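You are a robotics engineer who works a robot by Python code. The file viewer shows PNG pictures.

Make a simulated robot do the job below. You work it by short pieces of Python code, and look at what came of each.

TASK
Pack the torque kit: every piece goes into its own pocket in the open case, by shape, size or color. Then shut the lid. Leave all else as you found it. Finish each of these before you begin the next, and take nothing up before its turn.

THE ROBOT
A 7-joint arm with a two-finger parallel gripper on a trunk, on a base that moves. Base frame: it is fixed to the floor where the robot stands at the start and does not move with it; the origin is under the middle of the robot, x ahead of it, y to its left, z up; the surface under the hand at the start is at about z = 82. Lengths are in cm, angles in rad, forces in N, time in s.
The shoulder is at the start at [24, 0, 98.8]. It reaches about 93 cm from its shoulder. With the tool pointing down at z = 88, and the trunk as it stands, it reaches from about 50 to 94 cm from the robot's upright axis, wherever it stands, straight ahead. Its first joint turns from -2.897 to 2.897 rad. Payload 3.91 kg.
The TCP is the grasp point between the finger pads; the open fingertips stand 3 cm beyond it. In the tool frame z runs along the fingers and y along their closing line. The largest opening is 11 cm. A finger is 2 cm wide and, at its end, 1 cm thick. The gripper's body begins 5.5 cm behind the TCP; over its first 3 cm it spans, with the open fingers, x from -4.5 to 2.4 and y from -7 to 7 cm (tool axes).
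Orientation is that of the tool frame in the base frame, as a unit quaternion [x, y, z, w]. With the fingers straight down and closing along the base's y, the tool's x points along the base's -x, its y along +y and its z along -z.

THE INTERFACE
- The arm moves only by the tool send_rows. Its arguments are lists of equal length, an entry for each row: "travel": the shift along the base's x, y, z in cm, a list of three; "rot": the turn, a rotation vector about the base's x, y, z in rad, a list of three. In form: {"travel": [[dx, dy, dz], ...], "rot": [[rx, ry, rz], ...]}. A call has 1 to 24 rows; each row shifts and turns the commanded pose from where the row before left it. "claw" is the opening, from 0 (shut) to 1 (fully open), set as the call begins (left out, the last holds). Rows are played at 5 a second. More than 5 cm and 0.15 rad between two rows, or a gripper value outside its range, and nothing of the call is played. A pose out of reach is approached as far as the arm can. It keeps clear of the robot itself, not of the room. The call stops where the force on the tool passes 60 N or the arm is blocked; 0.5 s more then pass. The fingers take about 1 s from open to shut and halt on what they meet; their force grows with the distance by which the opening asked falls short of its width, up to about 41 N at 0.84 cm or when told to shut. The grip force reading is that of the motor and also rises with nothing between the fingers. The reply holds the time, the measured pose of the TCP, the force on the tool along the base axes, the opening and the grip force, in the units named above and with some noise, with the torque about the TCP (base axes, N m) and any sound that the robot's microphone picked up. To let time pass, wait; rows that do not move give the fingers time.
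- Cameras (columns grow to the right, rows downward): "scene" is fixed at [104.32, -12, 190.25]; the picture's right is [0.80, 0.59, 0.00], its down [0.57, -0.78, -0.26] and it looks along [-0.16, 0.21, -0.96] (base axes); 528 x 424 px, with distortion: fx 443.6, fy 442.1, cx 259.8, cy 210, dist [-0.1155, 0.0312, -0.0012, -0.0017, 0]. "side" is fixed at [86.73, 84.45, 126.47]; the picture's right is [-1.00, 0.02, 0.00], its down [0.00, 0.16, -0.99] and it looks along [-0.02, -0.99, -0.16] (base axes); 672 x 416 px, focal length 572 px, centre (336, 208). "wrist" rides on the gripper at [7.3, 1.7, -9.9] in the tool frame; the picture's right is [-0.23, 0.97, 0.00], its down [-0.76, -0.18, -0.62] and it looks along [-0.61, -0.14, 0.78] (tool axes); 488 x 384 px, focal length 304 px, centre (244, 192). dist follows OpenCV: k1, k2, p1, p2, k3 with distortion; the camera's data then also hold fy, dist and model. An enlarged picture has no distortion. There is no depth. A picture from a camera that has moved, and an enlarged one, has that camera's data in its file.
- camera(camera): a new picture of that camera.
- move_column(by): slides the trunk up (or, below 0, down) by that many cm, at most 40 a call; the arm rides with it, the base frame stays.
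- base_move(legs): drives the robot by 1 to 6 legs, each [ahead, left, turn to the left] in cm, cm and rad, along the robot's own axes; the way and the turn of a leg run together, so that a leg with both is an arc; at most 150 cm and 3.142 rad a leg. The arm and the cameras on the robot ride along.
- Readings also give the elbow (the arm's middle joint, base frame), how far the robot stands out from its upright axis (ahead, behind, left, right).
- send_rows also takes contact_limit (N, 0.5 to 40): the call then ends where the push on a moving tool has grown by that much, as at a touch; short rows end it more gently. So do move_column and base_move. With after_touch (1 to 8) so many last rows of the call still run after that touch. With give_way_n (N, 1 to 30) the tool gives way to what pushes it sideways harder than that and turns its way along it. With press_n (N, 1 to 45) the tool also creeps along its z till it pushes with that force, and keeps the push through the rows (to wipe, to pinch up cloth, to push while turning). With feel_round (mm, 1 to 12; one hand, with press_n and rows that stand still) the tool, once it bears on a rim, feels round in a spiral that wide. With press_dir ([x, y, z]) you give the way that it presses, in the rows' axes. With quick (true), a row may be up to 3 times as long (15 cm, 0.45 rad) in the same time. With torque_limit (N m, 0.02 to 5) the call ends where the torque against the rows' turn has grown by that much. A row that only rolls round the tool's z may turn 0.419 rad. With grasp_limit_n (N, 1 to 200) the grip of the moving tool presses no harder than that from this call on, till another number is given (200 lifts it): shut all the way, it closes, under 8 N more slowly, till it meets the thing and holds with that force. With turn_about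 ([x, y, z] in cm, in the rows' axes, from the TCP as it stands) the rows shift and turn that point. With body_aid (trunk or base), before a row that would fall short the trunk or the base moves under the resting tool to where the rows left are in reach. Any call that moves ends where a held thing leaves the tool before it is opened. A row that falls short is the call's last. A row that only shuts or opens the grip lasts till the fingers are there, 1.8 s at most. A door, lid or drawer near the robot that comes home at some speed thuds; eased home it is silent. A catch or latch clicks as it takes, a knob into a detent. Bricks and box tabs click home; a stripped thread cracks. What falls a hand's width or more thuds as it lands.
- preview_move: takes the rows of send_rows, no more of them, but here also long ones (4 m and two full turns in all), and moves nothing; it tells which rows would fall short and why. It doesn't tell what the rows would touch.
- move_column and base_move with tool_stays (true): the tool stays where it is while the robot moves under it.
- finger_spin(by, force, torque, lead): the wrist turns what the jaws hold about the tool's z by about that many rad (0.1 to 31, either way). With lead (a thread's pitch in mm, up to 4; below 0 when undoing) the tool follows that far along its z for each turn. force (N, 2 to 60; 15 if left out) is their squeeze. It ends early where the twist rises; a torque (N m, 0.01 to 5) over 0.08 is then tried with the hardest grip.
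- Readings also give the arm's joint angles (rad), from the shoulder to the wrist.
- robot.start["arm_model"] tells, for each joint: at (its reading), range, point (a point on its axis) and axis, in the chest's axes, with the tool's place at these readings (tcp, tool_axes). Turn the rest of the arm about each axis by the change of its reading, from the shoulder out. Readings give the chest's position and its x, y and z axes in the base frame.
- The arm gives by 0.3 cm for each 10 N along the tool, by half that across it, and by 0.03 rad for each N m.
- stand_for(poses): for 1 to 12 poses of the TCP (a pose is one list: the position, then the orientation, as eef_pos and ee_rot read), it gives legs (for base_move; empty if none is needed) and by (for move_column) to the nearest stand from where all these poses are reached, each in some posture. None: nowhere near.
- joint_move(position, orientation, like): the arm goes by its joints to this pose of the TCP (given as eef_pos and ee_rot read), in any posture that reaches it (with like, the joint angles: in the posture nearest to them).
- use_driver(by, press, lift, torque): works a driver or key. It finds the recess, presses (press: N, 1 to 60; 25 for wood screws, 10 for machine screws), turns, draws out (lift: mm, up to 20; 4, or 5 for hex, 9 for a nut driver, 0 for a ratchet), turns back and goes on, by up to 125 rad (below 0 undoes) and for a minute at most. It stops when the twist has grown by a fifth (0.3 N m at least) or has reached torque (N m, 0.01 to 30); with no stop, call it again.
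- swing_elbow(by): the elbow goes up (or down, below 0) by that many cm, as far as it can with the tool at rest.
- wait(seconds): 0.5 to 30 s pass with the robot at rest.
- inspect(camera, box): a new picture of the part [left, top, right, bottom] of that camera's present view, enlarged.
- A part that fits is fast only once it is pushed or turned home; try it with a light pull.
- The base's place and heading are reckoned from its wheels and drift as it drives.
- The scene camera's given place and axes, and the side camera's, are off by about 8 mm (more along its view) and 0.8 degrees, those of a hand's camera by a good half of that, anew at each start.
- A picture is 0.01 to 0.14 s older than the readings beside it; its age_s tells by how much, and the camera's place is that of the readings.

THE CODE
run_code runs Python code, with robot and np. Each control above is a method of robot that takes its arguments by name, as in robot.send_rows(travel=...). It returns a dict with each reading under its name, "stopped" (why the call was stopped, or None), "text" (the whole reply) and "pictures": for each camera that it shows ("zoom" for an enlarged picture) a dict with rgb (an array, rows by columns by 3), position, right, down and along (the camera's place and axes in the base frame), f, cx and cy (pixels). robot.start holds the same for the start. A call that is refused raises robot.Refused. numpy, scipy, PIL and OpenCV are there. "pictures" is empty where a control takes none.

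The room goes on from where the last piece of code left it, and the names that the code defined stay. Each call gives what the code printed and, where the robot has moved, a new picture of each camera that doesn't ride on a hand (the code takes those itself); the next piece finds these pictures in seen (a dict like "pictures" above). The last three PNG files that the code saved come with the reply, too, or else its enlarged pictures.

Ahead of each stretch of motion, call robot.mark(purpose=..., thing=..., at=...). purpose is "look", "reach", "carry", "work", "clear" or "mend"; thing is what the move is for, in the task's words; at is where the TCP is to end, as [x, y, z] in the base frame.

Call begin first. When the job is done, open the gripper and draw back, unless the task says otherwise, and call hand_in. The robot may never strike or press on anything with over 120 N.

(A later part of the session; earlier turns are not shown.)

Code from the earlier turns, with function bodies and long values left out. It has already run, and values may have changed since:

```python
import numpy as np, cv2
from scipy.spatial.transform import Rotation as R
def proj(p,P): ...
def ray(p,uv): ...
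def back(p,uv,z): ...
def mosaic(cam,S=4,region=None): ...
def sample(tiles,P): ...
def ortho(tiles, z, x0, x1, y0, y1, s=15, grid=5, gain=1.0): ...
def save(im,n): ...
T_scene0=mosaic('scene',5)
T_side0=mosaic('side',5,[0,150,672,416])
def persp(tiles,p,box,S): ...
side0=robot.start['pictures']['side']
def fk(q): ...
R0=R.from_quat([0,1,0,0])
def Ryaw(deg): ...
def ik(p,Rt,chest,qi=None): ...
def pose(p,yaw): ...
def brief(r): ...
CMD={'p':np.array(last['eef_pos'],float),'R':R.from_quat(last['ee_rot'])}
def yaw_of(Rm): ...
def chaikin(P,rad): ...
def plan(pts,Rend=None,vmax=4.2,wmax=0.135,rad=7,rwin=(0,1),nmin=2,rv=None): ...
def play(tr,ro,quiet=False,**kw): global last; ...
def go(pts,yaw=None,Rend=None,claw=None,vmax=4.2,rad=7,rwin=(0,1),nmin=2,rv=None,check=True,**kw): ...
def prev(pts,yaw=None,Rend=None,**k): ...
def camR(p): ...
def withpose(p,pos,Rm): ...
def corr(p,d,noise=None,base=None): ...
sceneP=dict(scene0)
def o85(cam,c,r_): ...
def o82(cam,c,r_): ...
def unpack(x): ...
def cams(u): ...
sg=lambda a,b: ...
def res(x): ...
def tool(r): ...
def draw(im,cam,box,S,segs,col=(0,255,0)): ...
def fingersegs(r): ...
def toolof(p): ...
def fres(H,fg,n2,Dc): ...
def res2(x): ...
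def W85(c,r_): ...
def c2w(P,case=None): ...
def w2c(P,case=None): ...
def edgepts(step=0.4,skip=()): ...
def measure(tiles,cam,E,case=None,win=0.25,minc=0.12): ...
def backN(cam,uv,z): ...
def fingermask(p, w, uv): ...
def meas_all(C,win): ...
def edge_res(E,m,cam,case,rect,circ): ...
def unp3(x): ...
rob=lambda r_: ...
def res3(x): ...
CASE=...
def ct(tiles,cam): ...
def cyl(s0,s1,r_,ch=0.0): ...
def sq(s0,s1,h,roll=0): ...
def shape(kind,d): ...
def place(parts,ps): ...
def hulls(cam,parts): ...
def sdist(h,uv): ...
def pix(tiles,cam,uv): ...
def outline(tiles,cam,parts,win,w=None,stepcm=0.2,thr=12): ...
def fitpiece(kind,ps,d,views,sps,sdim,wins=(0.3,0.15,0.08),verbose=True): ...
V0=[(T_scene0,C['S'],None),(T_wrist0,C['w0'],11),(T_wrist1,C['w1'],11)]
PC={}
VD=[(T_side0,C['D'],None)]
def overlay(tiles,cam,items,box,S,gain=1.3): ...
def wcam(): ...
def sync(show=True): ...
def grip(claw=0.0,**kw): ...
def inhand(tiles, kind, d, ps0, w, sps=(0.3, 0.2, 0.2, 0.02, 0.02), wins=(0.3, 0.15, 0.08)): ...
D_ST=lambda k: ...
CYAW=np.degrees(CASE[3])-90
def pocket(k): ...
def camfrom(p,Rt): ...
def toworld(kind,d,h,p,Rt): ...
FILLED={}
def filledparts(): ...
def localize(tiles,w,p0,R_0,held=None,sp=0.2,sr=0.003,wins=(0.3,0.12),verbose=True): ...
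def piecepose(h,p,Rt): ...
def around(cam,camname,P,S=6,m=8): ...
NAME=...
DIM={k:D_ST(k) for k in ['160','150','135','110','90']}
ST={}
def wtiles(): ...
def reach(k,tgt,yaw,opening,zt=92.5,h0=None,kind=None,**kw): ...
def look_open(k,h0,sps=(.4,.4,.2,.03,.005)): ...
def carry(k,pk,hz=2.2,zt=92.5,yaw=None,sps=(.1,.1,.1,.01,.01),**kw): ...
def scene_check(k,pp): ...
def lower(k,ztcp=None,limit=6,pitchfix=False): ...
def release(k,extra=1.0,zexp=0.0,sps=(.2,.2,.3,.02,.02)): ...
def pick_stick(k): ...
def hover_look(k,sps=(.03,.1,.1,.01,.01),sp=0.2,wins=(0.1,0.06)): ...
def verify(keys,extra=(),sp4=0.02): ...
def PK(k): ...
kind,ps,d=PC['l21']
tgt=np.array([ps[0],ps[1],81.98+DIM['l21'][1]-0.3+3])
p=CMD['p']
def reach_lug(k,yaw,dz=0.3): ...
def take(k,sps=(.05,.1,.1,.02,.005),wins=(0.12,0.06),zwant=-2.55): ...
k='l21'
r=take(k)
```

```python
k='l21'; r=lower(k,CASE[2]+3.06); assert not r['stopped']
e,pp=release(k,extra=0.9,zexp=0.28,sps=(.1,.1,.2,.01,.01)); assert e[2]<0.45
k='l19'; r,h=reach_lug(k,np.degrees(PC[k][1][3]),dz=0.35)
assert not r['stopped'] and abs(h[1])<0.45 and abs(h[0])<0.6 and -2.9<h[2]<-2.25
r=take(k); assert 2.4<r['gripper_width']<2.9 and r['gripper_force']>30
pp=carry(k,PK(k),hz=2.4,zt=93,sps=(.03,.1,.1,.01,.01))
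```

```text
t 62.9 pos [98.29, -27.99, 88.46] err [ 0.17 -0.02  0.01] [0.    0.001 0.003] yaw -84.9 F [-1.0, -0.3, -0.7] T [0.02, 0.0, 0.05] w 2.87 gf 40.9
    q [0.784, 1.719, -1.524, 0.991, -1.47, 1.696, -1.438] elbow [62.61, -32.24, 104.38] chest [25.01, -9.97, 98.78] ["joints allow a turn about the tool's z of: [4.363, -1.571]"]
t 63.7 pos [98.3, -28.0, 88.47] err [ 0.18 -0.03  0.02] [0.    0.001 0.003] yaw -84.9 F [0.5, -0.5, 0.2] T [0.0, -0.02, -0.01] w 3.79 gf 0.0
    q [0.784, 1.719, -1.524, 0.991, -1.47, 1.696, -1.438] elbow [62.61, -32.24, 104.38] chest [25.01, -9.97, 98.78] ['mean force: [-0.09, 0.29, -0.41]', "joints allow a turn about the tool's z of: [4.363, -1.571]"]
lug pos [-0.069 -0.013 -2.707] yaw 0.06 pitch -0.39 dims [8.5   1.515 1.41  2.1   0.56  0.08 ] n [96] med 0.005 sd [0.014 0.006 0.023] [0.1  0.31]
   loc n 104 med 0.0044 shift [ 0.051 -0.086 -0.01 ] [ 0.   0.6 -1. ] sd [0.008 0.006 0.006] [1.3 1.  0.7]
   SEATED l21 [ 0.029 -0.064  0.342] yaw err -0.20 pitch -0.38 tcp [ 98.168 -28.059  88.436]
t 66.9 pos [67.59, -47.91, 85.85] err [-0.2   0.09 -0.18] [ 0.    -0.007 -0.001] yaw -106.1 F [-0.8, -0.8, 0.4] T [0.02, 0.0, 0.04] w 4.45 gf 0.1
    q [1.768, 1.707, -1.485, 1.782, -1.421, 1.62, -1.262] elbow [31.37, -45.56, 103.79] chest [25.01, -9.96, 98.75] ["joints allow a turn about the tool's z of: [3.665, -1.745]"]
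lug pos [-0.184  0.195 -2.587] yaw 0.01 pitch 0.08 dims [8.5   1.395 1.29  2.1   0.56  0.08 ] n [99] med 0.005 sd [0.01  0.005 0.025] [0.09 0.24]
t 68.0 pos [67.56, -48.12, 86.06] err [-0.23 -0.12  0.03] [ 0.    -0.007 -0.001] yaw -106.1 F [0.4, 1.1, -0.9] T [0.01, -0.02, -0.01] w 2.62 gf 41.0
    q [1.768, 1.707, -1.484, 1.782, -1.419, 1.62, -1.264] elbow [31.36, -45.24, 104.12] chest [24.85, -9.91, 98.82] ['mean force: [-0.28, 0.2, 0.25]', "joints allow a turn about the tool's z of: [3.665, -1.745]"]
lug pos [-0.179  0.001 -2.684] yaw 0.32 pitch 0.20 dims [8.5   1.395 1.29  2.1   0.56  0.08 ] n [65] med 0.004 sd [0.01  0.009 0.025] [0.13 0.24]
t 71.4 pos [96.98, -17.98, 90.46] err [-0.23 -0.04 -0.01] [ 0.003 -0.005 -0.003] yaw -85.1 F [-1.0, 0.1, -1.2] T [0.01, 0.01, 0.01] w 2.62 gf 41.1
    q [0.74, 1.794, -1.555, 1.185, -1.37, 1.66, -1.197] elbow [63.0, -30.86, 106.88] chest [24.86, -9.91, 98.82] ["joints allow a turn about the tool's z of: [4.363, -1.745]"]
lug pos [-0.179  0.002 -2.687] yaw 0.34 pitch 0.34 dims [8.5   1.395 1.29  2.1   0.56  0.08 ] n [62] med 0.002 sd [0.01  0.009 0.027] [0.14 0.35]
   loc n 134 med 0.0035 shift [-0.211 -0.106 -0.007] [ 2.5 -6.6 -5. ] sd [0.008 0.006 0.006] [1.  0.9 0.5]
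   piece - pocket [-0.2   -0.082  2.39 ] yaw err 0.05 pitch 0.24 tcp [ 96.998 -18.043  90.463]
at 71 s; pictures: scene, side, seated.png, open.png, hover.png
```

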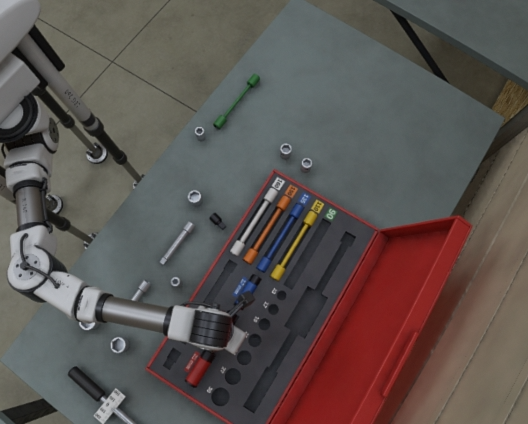

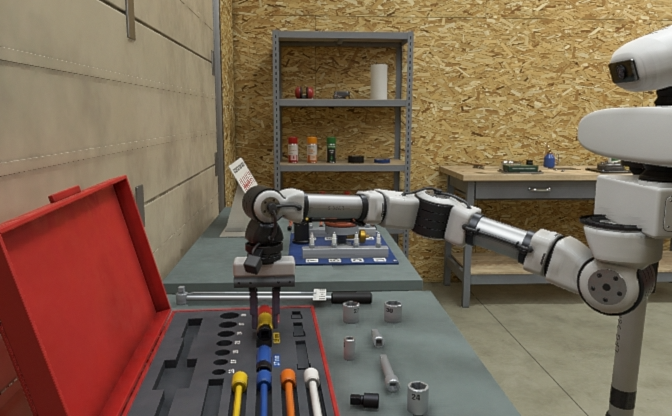

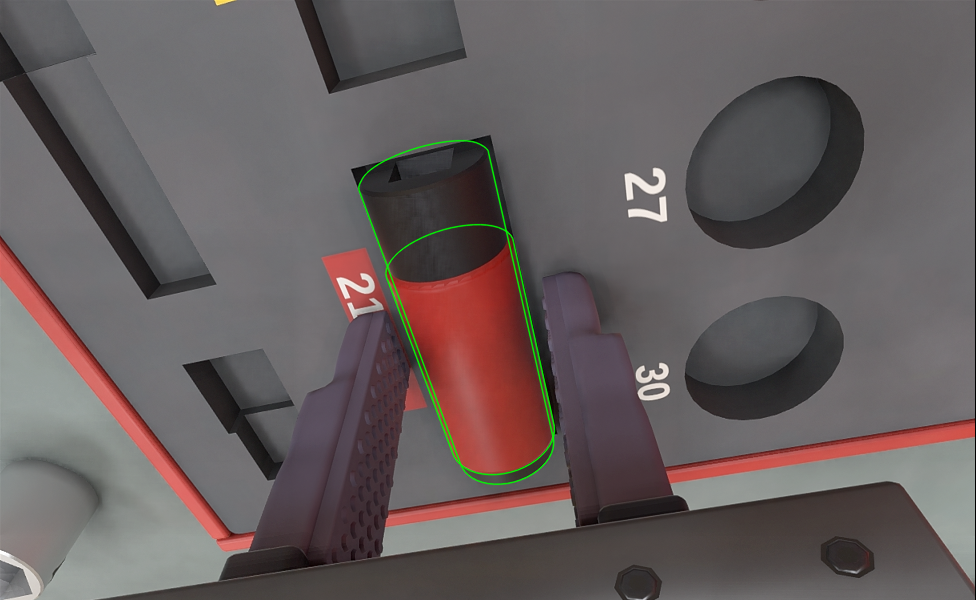

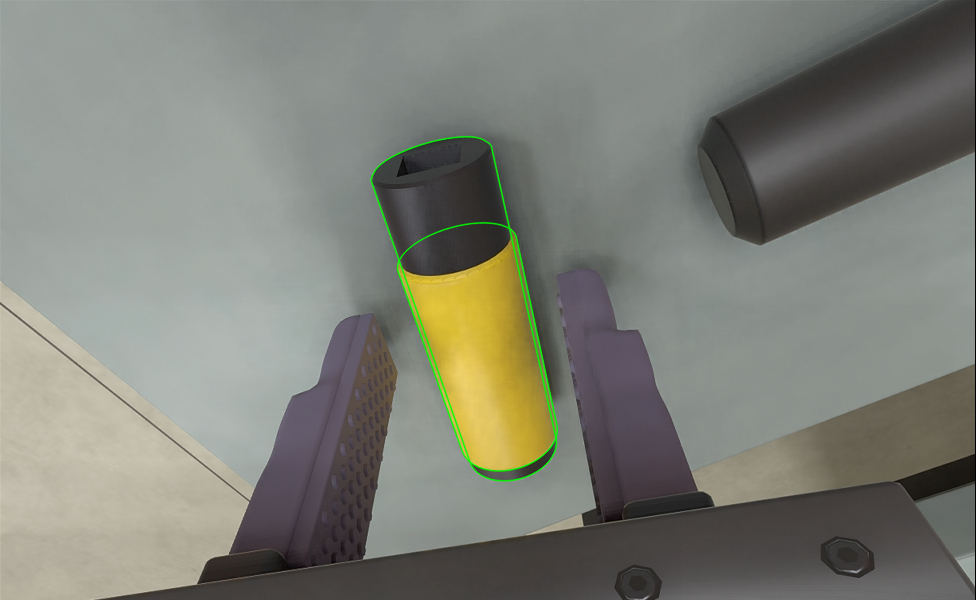

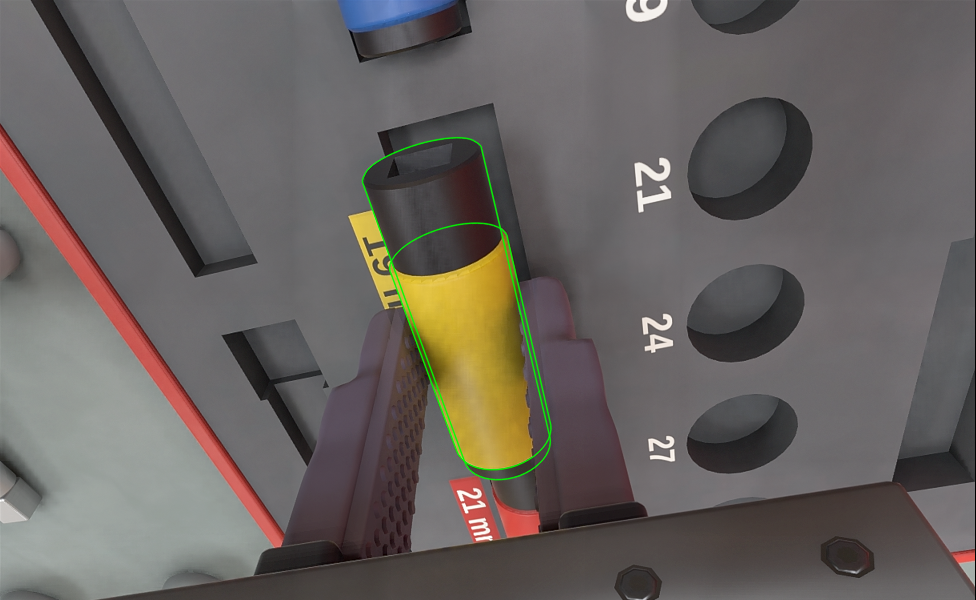

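```python
k='l19'; r=lower(k,CASE[2]+3.04); assert not r['stopped']
e,pp=release(k,extra=0.9,zexp=0.18,sps=(.1,.1,.2,.01,.01)); assert e[2]<0.35
DIM['eL']=np.array([12.5,1.15,2.4,0.8,1.6,0.62,0.1]); DIM['eS']=np.array([7.5,1.15,2.4,0.8,1.6,0.62,0.1]); DIM['ad']=np.array([4.5,1.15,2.4,0.79,1.6,0.62,0.12])
for k in ['eL','eS','ad']:
    ps,_=fitpiece('ext',PC[k][1],DIM[k],V0+VD,[.2,.2,.2,.02,.02],0,wins=(0.15,0.08)); PC[k]=('ext',ps,DIM[k])
def reach_ext(k,s0,opening,dz=0.33):
    kind,ps,d=PC[k]; Rl=R.from_euler('ZY',[ps[3],-ps[4]]); tgt=ps[:3]+Rl.apply([s0,0,3-dz])
    r=reach(k,tgt,None,opening,Rend=Rl*R0); h=look_open(k,[-s0,0,-2.6,0,0]); return r,h
r,h=reach_ext('eL',-0.3,3.3)
verify(['l17','l19','l21'])
```

```text
t 72.6 pos [97.24, -18.07, 88.48] err [ 0.05 -0.13  0.05] [0.003 0.004 0.003] yaw -85.1 F [1.0, -0.6, -0.3] T [-0.05, 0.05, -0.02] w 2.62 gf 41.2
    q [0.735, 1.766, -1.574, 1.19, -1.388, 1.634, -1.194] elbow [63.59, -30.97, 105.95] chest [24.85, -9.91, 98.83] ["joints allow a turn about the tool's z of: [4.363, -1.745]"]
t 73.3 pos [97.22, -18.06, 88.48] err [ 0.03 -0.12  0.05] [0.001 0.004 0.003] yaw -85.1 F [-0.2, -0.5, 2.7] T [-0.06, 0.1, 0.04] w 3.54 gf 0.5
    q [0.735, 1.766, -1.574, 1.189, -1.388, 1.635, -1.194] elbow [63.59, -30.97, 105.95] chest [24.83, -9.91, 98.83] ['mean force: [0.37, -0.19, 1.79]', "joints allow a turn about the tool's z of: [4.363, -1.745]"]
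lug pos [-0.052  0.027 -2.804] yaw 0.05 pitch -0.39 dims [8.5   1.395 1.29  2.1   0.56  0.08 ] n [74] med 0.006 sd [0.018 0.009 0.037] [0.17 0.49]
   loc n 103 med 0.0036 shift [ 0.049  0.05  -0.003] [-0.7  1.6  0.8] sd [0.007 0.006 0.006] [1.2 0.9 0.5]
   SEATED l19 [ 0.075 -0.083  0.234] yaw err -0.23 pitch -0.47 tcp [ 97.239 -17.894  88.423]
ext pos [74.77  -8.384 82.958] yaw -88.34 pitch -2.55 dims [12.5   1.15  2.4   0.8   1.6   0.62  0.1 ] n [136, 85, 139, 81] med 0.013 sd [0.002 0.006 0.005] [0.03 0.06]
ext pos [ 75.215 -23.876  82.978] yaw -88.29 pitch -6.24 dims [7.5  1.15 2.4  0.8  1.6  0.62 0.1 ] n [84, 28, 92, 45] med 0.015 sd [0.003 0.007 0.006] [0.07 0.1 ]
ext pos [79.68   2.126 83.079] yaw -9.28 pitch -0.54 dims [4.5  1.15 2.4  0.79 1.6  0.62 0.12] n [58, 60, 65, 67] med 0.016 sd [0.004 0.004 0.005] [0.14 0.23]
t 76.0 pos [74.89, -8.26, 85.51] err [ 0.13 -0.06 -0.13] [-0.002 -0.001  0.005] yaw -88.1 F [-0.2, 0.6, 0.1] T [0.04, -0.02, -0.04] w 3.32 gf 0.0
    q [1.08, 1.796, -1.487, 2.145, -1.314, 1.482, -0.536] elbow [54.56, -39.5, 107.01] chest [24.84, -9.91, 98.83] ["joints allow a turn about the tool's z of: [3.665, -2.443]"]
ext pos [ 0.277 -0.023 -2.636] yaw -0.20 pitch 0.16 dims [12.5   1.15  2.4   0.8   1.6   0.62  0.1 ] n [115] med 0.003 sd [0.011 0.008 0.039] [0.07 0.25]
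l17 [0.029 0.05  0.005] yaw -0.38 pitch 0.00
l19 [ 0.046 -0.022  0.138] yaw -0.28 pitch -0.39
l21 [ 0.023 -0.084  0.271] yaw -0.39 pitch -0.77
at 76 s; pictures: scene, side, open.png, vside.png, vscene.png
```

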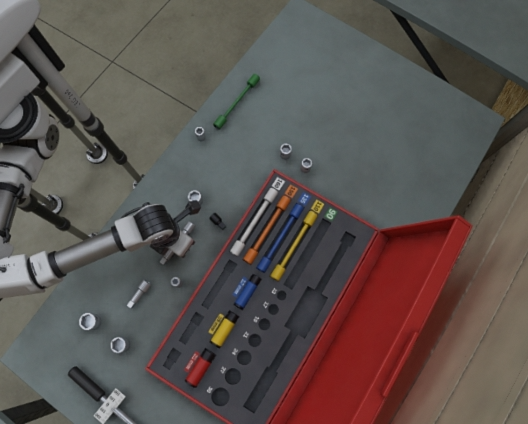

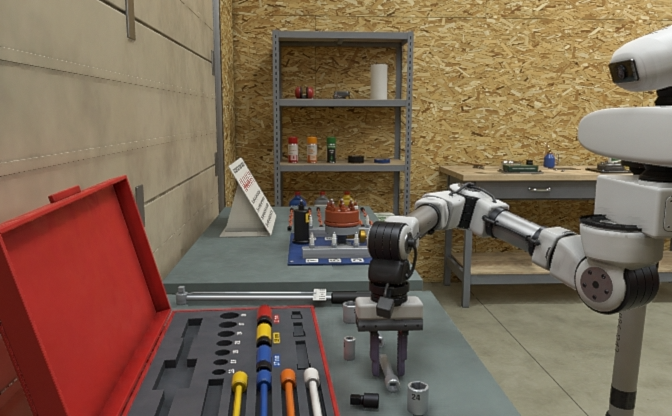

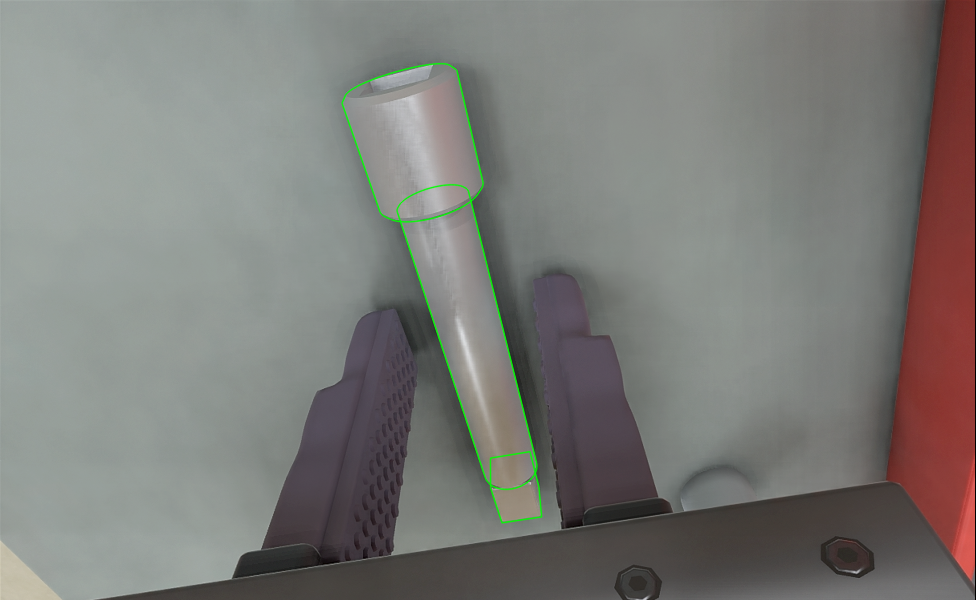

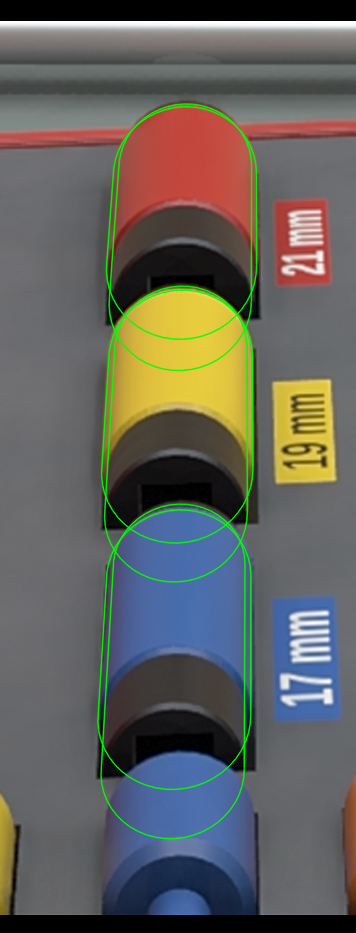

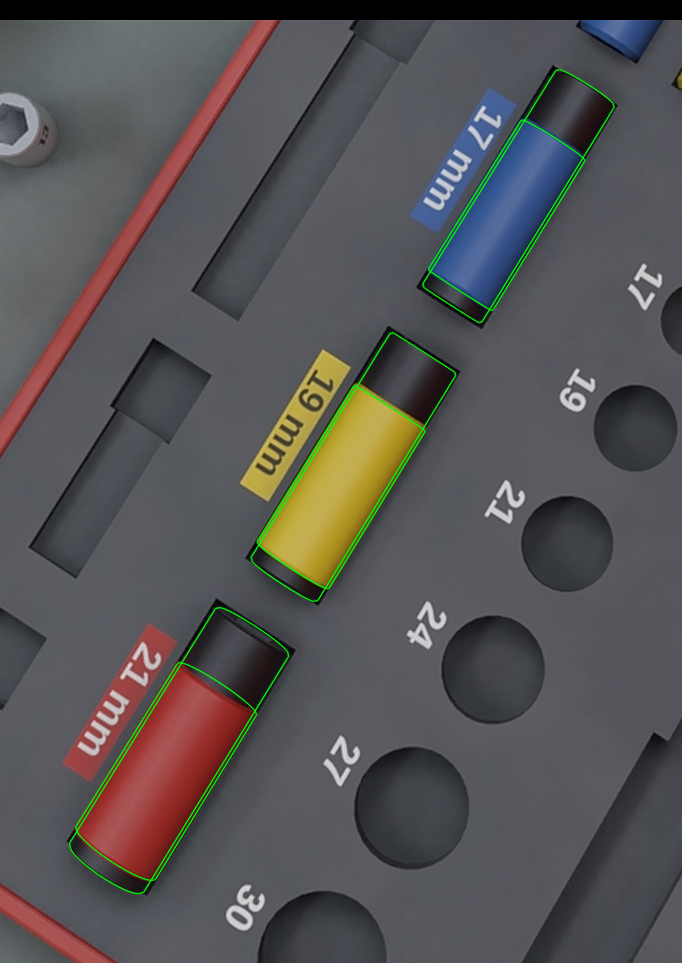

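```python
k='eL'; r=take(k,zwant=-2.6); assert 1.3<r['gripper_width']<1.8 and r['gripper_force']>30
pp=carry(k,PK(k),hz=2.1,sps=(.03,.1,.1,.01,.01)); scene_check(k,pp)
```

```text
t 76.8 pos [74.9, -8.27, 85.5] err [ 0.14 -0.07 -0.14] [-0.002 -0.001  0.005] yaw -88.1 F [-0.2, -0.4, 0.2] T [0.0, 0.0, 0.0] w 1.49 gf 40.8
    q [1.08, 1.796, -1.487, 2.145, -1.314, 1.482, -0.536] elbow [54.56, -39.5, 107.01] chest [24.85, -9.91, 98.82] ['mean force: [0.15, 0.14, 0.03]', "joints allow a turn about the tool's z of: [3.665, -2.443]"]
ext pos [ 0.263 -0.011 -2.629] yaw -0.18 pitch 0.28 dims [12.5   1.15  2.4   0.8   1.6   0.62  0.1 ] n [72] med 0.004 sd [0.011 0.011 0.043] [0.11 0.27]
t 79.1 pos [89.86, -10.07, 90.07] err [ 0.09 -0.15 -0.05] [0.001 0.002 0.005] yaw -84.6 F [-0.5, -0.5, -2.3] T [-0.01, 0.02, 0.01] w 1.48 gf 41.0
    q [0.805, 1.822, -1.524, 1.553, -1.318, 1.623, -0.899] elbow [61.61, -32.29, 107.93] chest [24.86, -9.91, 98.82] ["joints allow a turn about the tool's z of: [4.014, -2.094]"]
ext pos [ 0.262 -0.005 -2.598] yaw -0.10 pitch 0.57 dims [12.5   1.15  2.4   0.8   1.6   0.62  0.1 ] n [70] med 0.004 sd [0.011 0.013 0.051] [0.14 0.47]
   loc n 30 med 0.0015 shift [ 0.133 -0.086 -0.097] [0.6 0.4 1.6] sd [0.028 0.013 0.056] [2.2 2.8 1.7]
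   piece - pocket [ 0.13  -0.095  2.034] yaw err -0.00 pitch 0.53 tcp [ 89.902 -10.003  90.018]
at 79 s; pictures: scene, side, hover.png, scene.png
```

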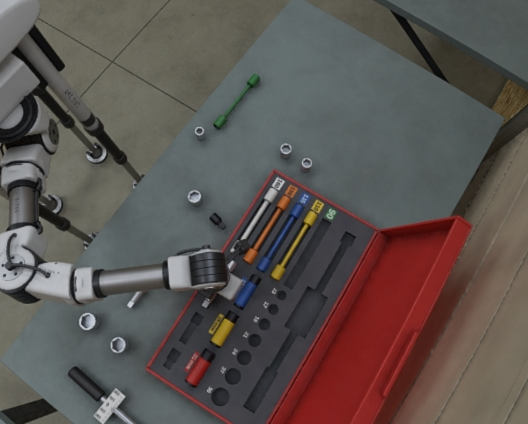

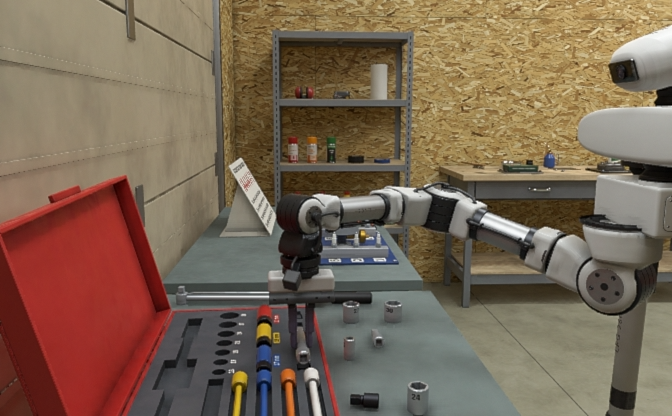

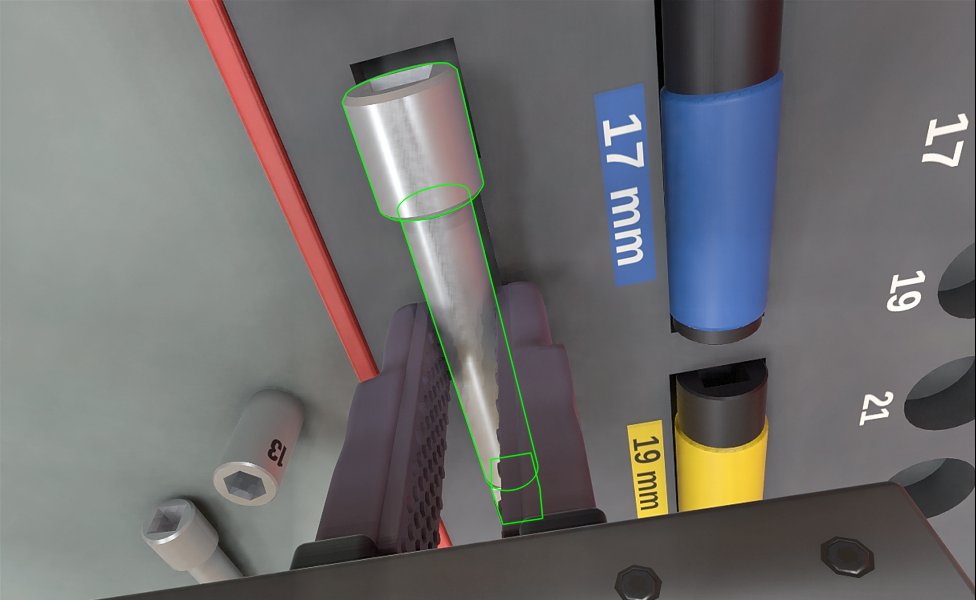

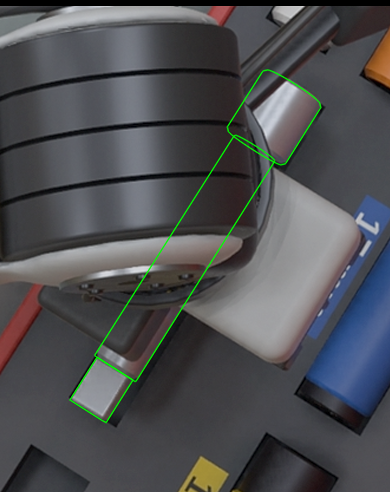

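```python
k='eL'; r=lower(k,CASE[2]+3.07); assert not r['stopped']
e,pp=release(k,extra=0.9,zexp=0.05,sps=(.1,.1,.2,.01,.01)); assert e[2]<0.25
k='eS'; r,h=reach_ext(k,0.15,3.3)
assert not r['stopped'] and abs(h[1])<0.45 and -0.6<h[0]<0.12 and -2.9<h[2]<-2.25
r=take(k,zwant=-2.6); assert 1.3<r['gripper_width']<1.8 and r['gripper_force']>30
pp=carry(k,PK(k),hz=2.1,sps=(.03,.1,.1,.01,.01)); scene_check(k,pp)
```

```text
t 80.1 pos [89.62, -9.88, 88.52] err [-0.14  0.04  0.06] [0.001 0.004 0.001] yaw -84.7 F [0.1, -2.6, -0.6] T [-0.02, 0.01, 0.02] w 1.48 gf 40.8
    q [0.806, 1.803, -1.541, 1.576, -1.335, 1.6, -0.887] elbow [61.61, -32.89, 107.22] chest [24.86, -9.92, 98.82] ["joints allow a turn about the tool's z of: [4.014, -2.094]"]
t 81.1 pos [89.54, -9.77, 88.39] err [-0.22  0.15 -0.07] [0.001 0.004 0.001] yaw -84.7 F [-0.5, 0.6, 0.1] T [0.0, -0.01, 0.01] w 2.38 gf 0.1
    q [0.806, 1.803, -1.541, 1.574, -1.335, 1.6, -0.885] elbow [61.54, -32.44, 107.09] chest [24.85, -9.91, 98.83] ['mean force: [-0.05, -0.49, -0.71]', "joints allow a turn about the tool's z of: [4.014, -2.094]"]
ext pos [ 0.431  0.064 -2.853] yaw -0.44 pitch -0.55 dims [12.5   1.15  2.4   0.8   1.6   0.62  0.1 ] n [77] med 0.011 sd [0.015 0.015 0.061] [0.15 0.48]
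   loc n 18 med 0.0013 shift [-0.073  0.125  0.026] [0.3 0.3 0.5] sd [0.013 0.015 0.036] [2.9 2.5 1.3]
   SEATED eL [ 0.007 -0.037  0.243] yaw err -0.32 pitch -0.60 tcp [89.692 -9.795 88.482]
t 83.6 pos [75.26, -24.12, 85.52] err [ 0.03  0.2  -0.1 ] [-0.004  0.001 -0.002] yaw -88.4 F [1.2, -0.1, 0.2] T [-0.03, -0.02, -0.03] w 3.25 gf 0.2
    q [1.408, 1.691, -1.452, 2.021, -1.321, 1.566, -0.972] elbow [44.3, -44.68, 103.48] chest [24.85, -9.91, 98.82] ["joints allow a turn about the tool's z of: [2.618, -1.92]"]
ext pos [ 0.065 -0.023 -2.749] yaw 0.05 pitch 0.06 dims [7.5  1.15 2.4  0.8  1.6  0.62 0.1 ] n [81] med 0.004 sd [0.02  0.007 0.032] [0.11 0.24]
t 84.4 pos [75.2, -24.34, 85.5] err [-0.03 -0.02  0.03] [-0.004  0.001 -0.002] yaw -88.4 F [-0.4, -0.1, 0.3] T [-0.01, 0.02, -0.01] w 1.47 gf 41.2
    q [1.412, 1.691, -1.454, 2.019, -1.323, 1.566, -0.976] elbow [44.02, -44.38, 103.66] chest [24.85, -9.91, 98.82] ['mean force: [-0.28, -0.36, -0.23]', "joints allow a turn about the tool's z of: [2.618, -1.92]"]
ext pos [-0.002 -0.009 -2.671] yaw 0.03 pitch 0.06 dims [7.5  1.15 2.4  0.8  1.6  0.62 0.1 ] n [40] med 0.003 sd [0.02  0.013 0.053] [0.17 0.28]
t 86.5 pos [90.87, -22.42, 90.18] err [-0.   -0.17  0.02] [0.001 0.002 0.003] yaw -84.7 F [0.1, -1.0, -0.7] T [-0.01, -0.02, -0.02] w 1.46 gf 40.8
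    q [0.967, 1.789, -1.504, 1.454, -1.36, 1.66, -1.159] elbow [57.71, -36.88, 106.96] chest [24.85, -9.91, 98.82] ["joints allow a turn about the tool's z of: [4.189, -1.745]"]
ext pos [-0.006 -0.014 -2.691] yaw -0.05 pitch -0.19 dims [7.5  1.15 2.4  0.8  1.6  0.62 0.1 ] n [41] med 0.005 sd [0.017 0.012 0.045] [0.19 0.49]
   loc n 39 med 0.0021 shift [-0.069 -0.141  0.102] [0.4 0.  1.3] sd [0.015 0.016 0.035] [1.9 2.6 0.9]
   piece - pocket [-0.086 -0.13   2.182] yaw err 0.02 pitch -0.21 tcp [ 90.802 -22.389  90.259]
at 87 s; pictures: scene, side, open.png, hover.png, scene.png
```

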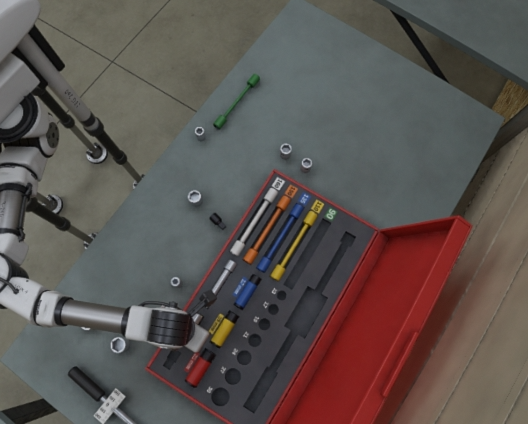

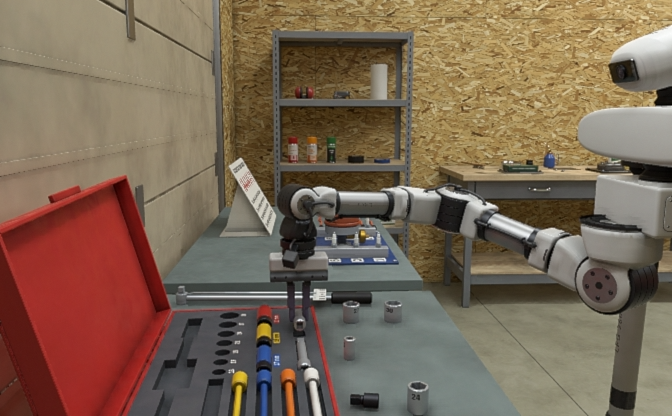

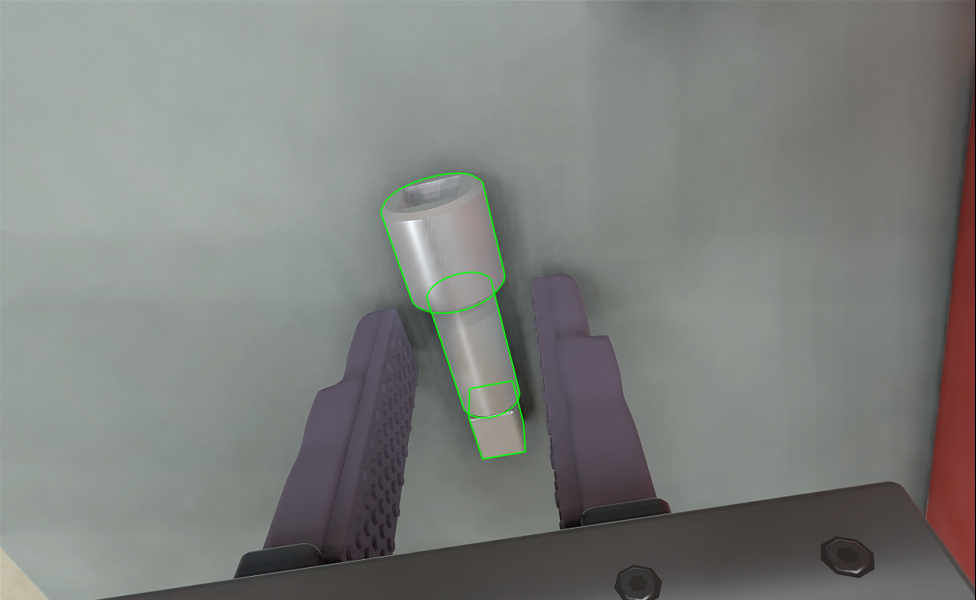

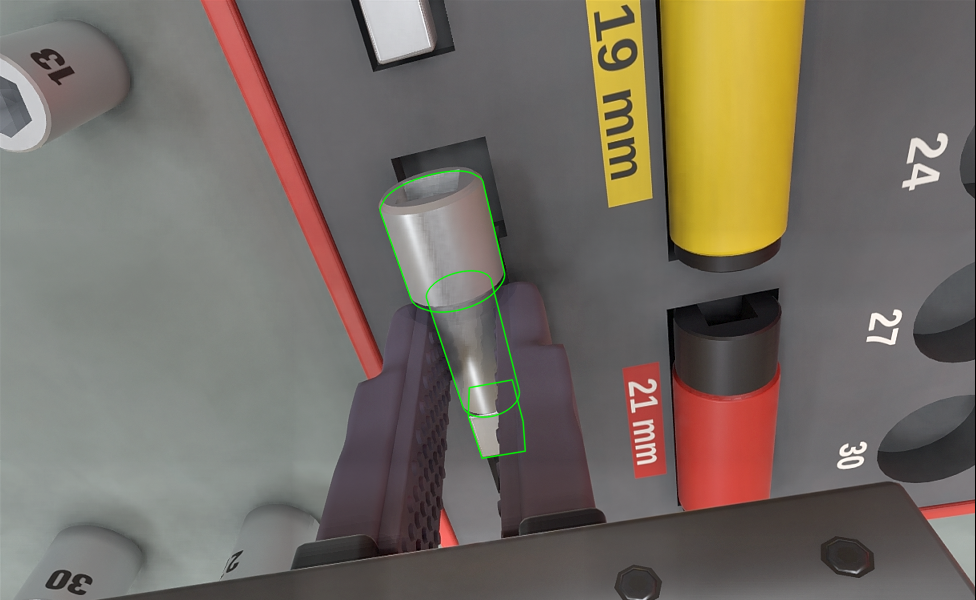

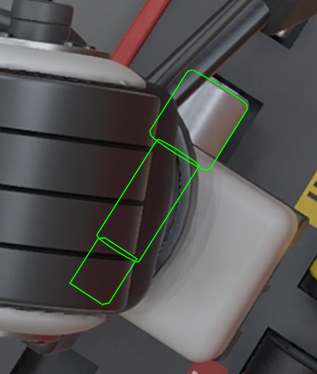

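```python
k='eS'; ST['pp'][1]+=0.025; r=lower(k,CASE[2]+3.07); assert not r['stopped']
e,pp=release(k,extra=0.9,zexp=0.05,sps=(.1,.1,.2,.01,.01)); assert e[2]<0.3
k='ad'; PC[k][1][4]=0; r,h=reach_ext(k,-1.05,4.0,dz=0.38)
for k in ['eL','eS']: FILLED[k]=('ext',np.r_[PK(k)+[0,0,0.05],np.radians(CYAW),0],DIM[k])
verify(['eL','eS'])
```

```text
t 87.8 pos [91.04, -22.29, 88.41] err [ 0.16 -0.01 -0.05] [0.001 0.001 0.005] yaw -84.6 F [-1.1, 1.0, -2.2] T [0.03, 0.0, 0.0] w 1.46 gf 40.7
    q [0.963, 1.766, -1.525, 1.461, -1.381, 1.635, -1.154] elbow [57.88, -37.0, 106.08] chest [24.85, -9.91, 98.83] ["joints allow a turn about the tool's z of: [4.189, -1.745]"]
t 88.5 pos [91.04, -22.29, 88.4] err [ 0.16 -0.01 -0.06] [0.001 0.001 0.005] yaw -84.6 F [-0.3, -0.5, 0.3] T [-0.03, 0.02, -0.01] w 2.35 gf 0.0
    q [0.963, 1.766, -1.525, 1.461, -1.381, 1.635, -1.154] elbow [57.88, -37.0, 106.08] chest [24.85, -9.91, 98.83] ['mean force: [-0.06, -0.09, -0.54]', "joints allow a turn about the tool's z of: [4.189, -1.745]"]
ext pos [-0.101 -0.079 -3.039] yaw 0.83 pitch -0.50 dims [7.5  1.15 2.4  0.8  1.6  0.62 0.1 ] n [52] med 0.008 sd [0.033 0.012 0.049] [0.19 0.4 ]
   loc n 25 med 0.0012 shift [ 0.12   0.018 -0.031] [ 0.4 -0.4  1.1] sd [0.009 0.022 0.022] [2.3 1.3 1. ]
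   SEATED eS [0.054 0.079 0.   ] yaw err 0.94 pitch -0.54 tcp [ 90.996 -22.259  88.425]
t 92.1 pos [78.31, 2.32, 85.66] err [-0.33  0.03 -0.04] [-0.002 -0.002  0.002] yaw -9.2 F [-0.3, -0.1, -0.9] T [-0.01, 0.02, 0.02] w 3.95 gf 0.1
    q [0.723, 1.709, -1.466, 1.967, -1.407, 1.613, -1.723] elbow [64.14, -30.67, 104.0] chest [24.85, -9.91, 98.83] ["joints allow a turn about the tool's z of: [4.887, -1.222]"]
ext pos [ 1.324 -0.104 -2.736] yaw 0.06 pitch -0.05 dims [4.5  1.15 2.4  0.79 1.6  0.62 0.12] n [57] med 0.009 sd [0.027 0.01  0.04 ] [0.25 0.27]
eL [-0.052  0.09  -0.021] yaw -0.17 pitch -0.14
eS [0.065 0.024 0.113] yaw 0.56 pitch 0.94
at 92 s; pictures: scene, side, open.png, vside.png, vscene.png
```

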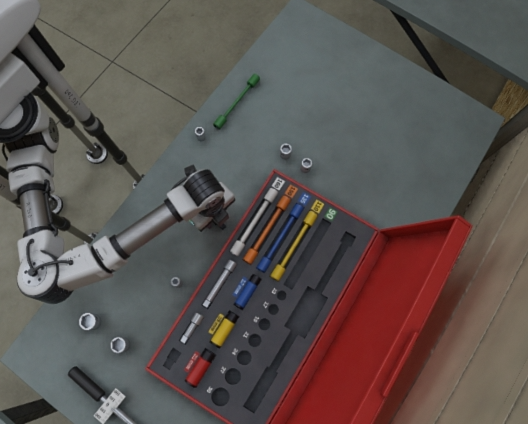

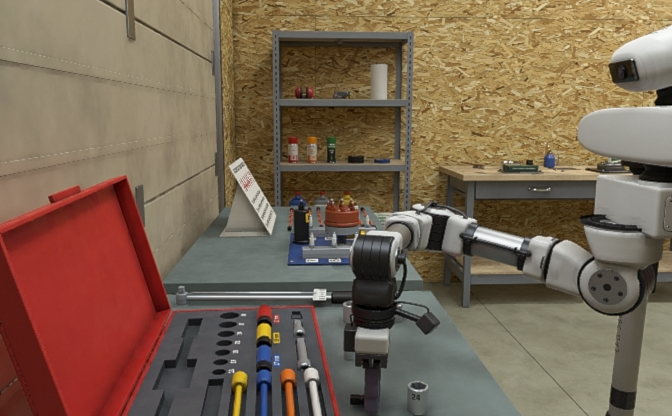

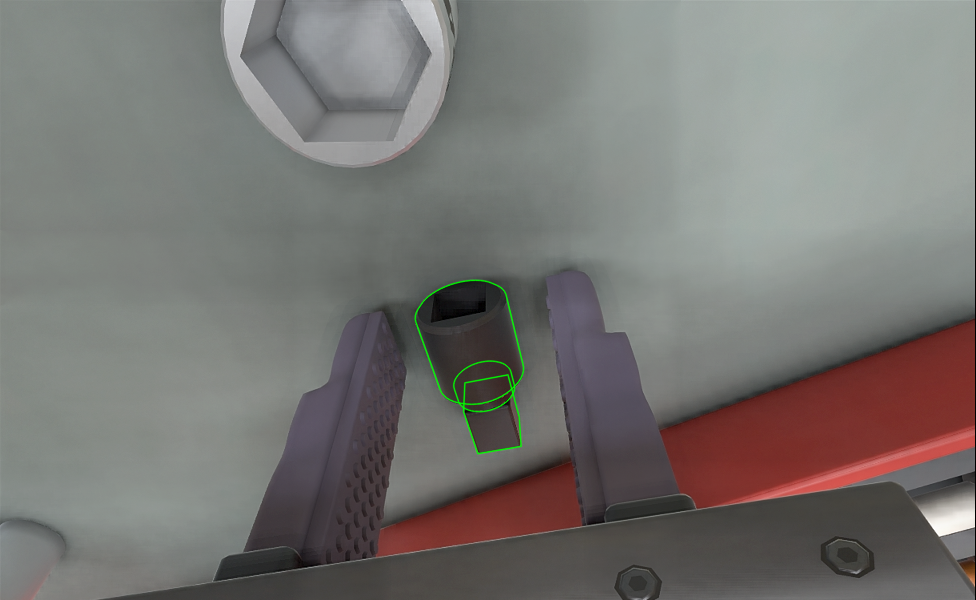

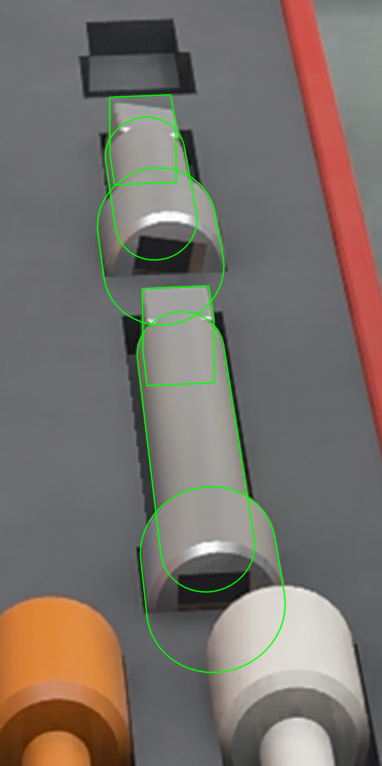

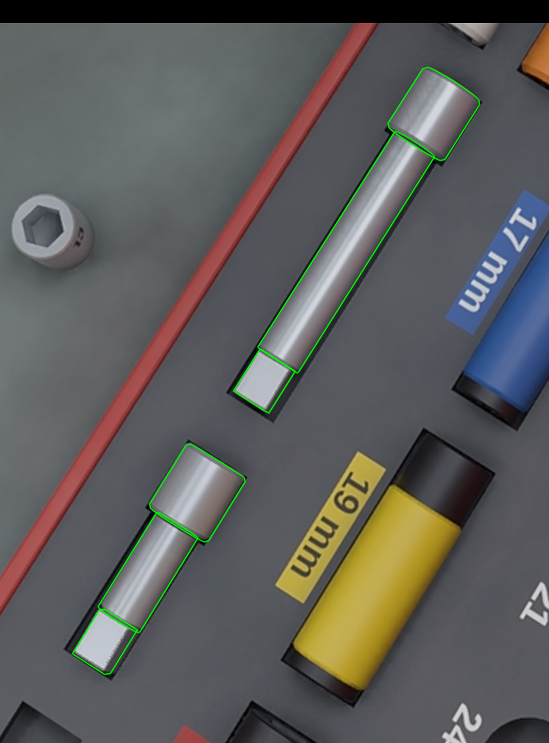

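```python
k='ad'; r=take(k,zwant=-2.58); assert 2.0<r['gripper_width']<2.5 and r['gripper_force']>30
pp=carry(k,PK(k),hz=2.1,zt=93,sps=(.03,.1,.1,.01,.01)); scene_check(k,pp)
```

```text
t 93.0 pos [78.45, 2.41, 85.5] err [-0.19  0.12 -0.04] [-0.002 -0.002 -0.   ] yaw -9.3 F [0.0, 0.2, 0.4] T [-0.04, -0.01, -0.01] w 2.13 gf 40.8
    q [0.723, 1.707, -1.47, 1.967, -1.41, 1.611, -1.723] elbow [63.81, -30.61, 103.99] chest [24.85, -9.91, 98.82] ['mean force: [0.13, 0.24, -0.04]', "joints allow a turn about the tool's z of: [4.887, -1.222]"]
ext pos [ 1.303 -0.023 -2.604] yaw 0.42 pitch -0.09 dims [4.5  1.15 2.4  0.79 1.6  0.62 0.12] n [21] med 0.003 sd [0.028 0.019 0.046] [0.58 0.28]
t 96.9 pos [91.47, -29.15, 90.17] err [-0.03 -0.03  0.08] [-0.004  0.004 -0.004] yaw -85.1 F [-0.1, 0.0, -0.8] T [0.03, -0.02, -0.01] w 2.13 gf 40.9
    q [1.009, 1.773, -1.51, 1.332, -1.391, 1.679, -1.312] elbow [57.0, -37.71, 106.29] chest [24.85, -9.91, 98.82] ["joints allow a turn about the tool's z of: [4.363, -1.571]"]
ext pos [ 1.3   -0.025 -2.601] yaw 0.45 pitch -0.22 dims [4.5  1.15 2.4  0.79 1.6  0.62 0.12] n [20] med 0.003 sd [0.023 0.017 0.039] [0.44 0.49]
   loc n 42 med 0.0029 shift [ 0.015 -0.02  -0.   ] [-1.1 -0.8 -5.2] sd [0.012 0.02  0.031] [2.8 2.3 1.2]
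   piece - pocket [ 0.006 -0.021  2.105] yaw err 0.15 pitch -0.15 tcp [ 91.516 -29.144  90.09 ]
at 97 s; pictures: scene, side, hover.png, scene.png
```

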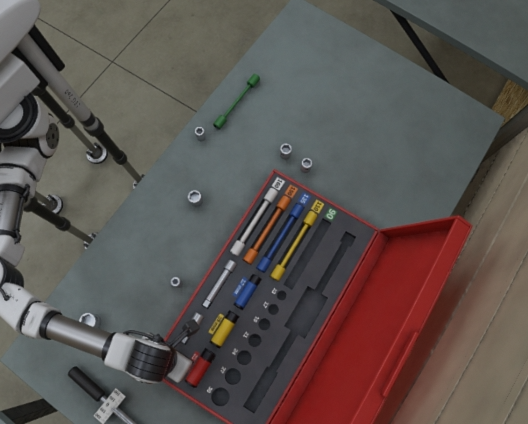

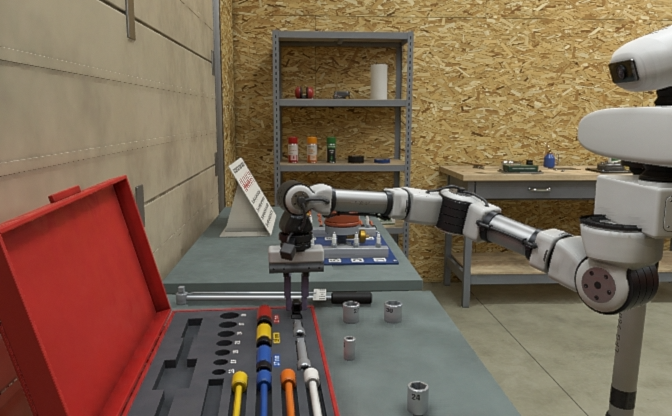

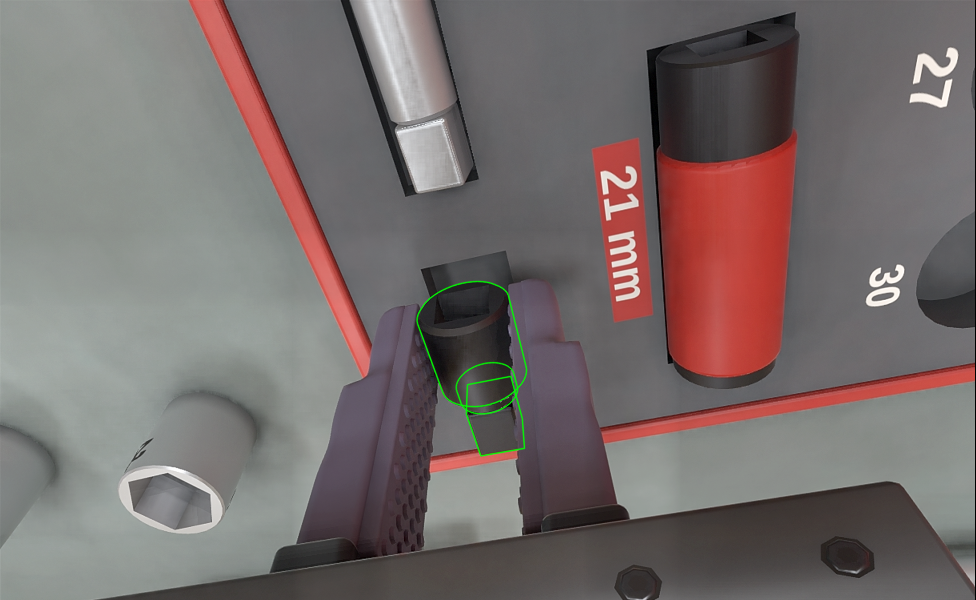

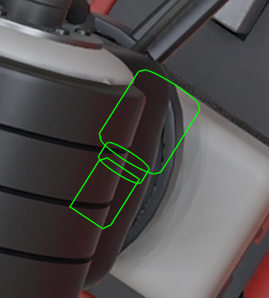

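```python
k='ad'; r=lower(k,CASE[2]+3.07); assert not r['stopped']
e,pp=release(k,extra=0.9,zexp=0.0,sps=(.1,.1,.2,.01,.01))
save(persp(T_scene0,sceneP,[330,190,500,424],5),'a.png')
save(persp(T_side0,side0,[165,275,385,315],7),'b.png')
```

```text
t 98.1 pos [91.39, -28.94, 88.53] err [-0.12  0.18  0.07] [-0.005  0.003  0.003] yaw -85.1 F [1.1, -2.2, 0.4] T [-0.07, -0.02, 0.02] w 2.13 gf 41.5
    q [1.014, 1.754, -1.527, 1.353, -1.407, 1.656, -1.304] elbow [56.55, -38.03, 105.42] chest [24.85, -9.92, 98.82] ["joints allow a turn about the tool's z of: [4.363, -1.571]"]
t 98.8 pos [91.29, -28.92, 88.61] err [-0.22  0.2   0.15] [-0.005  0.003  0.005] yaw -85.1 F [1.1, 0.4, 0.4] T [-0.01, -0.01, -0.02] w 3.0 gf 0.1
    q [1.016, 1.754, -1.525, 1.356, -1.407, 1.656, -1.302] elbow [56.55, -38.03, 105.42] chest [24.85, -9.9, 98.83] ['mean force: [0.44, -0.77, -0.2]', "joints allow a turn about the tool's z of: [4.363, -1.571]"]
ext pos [ 1.218  0.038 -2.996] yaw 0.09 pitch -0.42 dims [4.5  1.15 2.4  0.79 1.6  0.62 0.12] n [29] med 0.011 sd [0.072 0.02  0.078] [0.32 0.54]
   loc n 29 med 0.0023 shift [-0.1    0.167  0.043] [-0.2 -0.5  1.1] sd [0.015 0.022 0.029] [2.9 2.6 1.5]
   SEATED ad [-0.022  0.256  0.118] yaw err -0.29 pitch -0.33 tcp [ 91.407 -28.956  88.499]
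at 99 s; pictures: scene, side, seated.png, a.png, b.png
```

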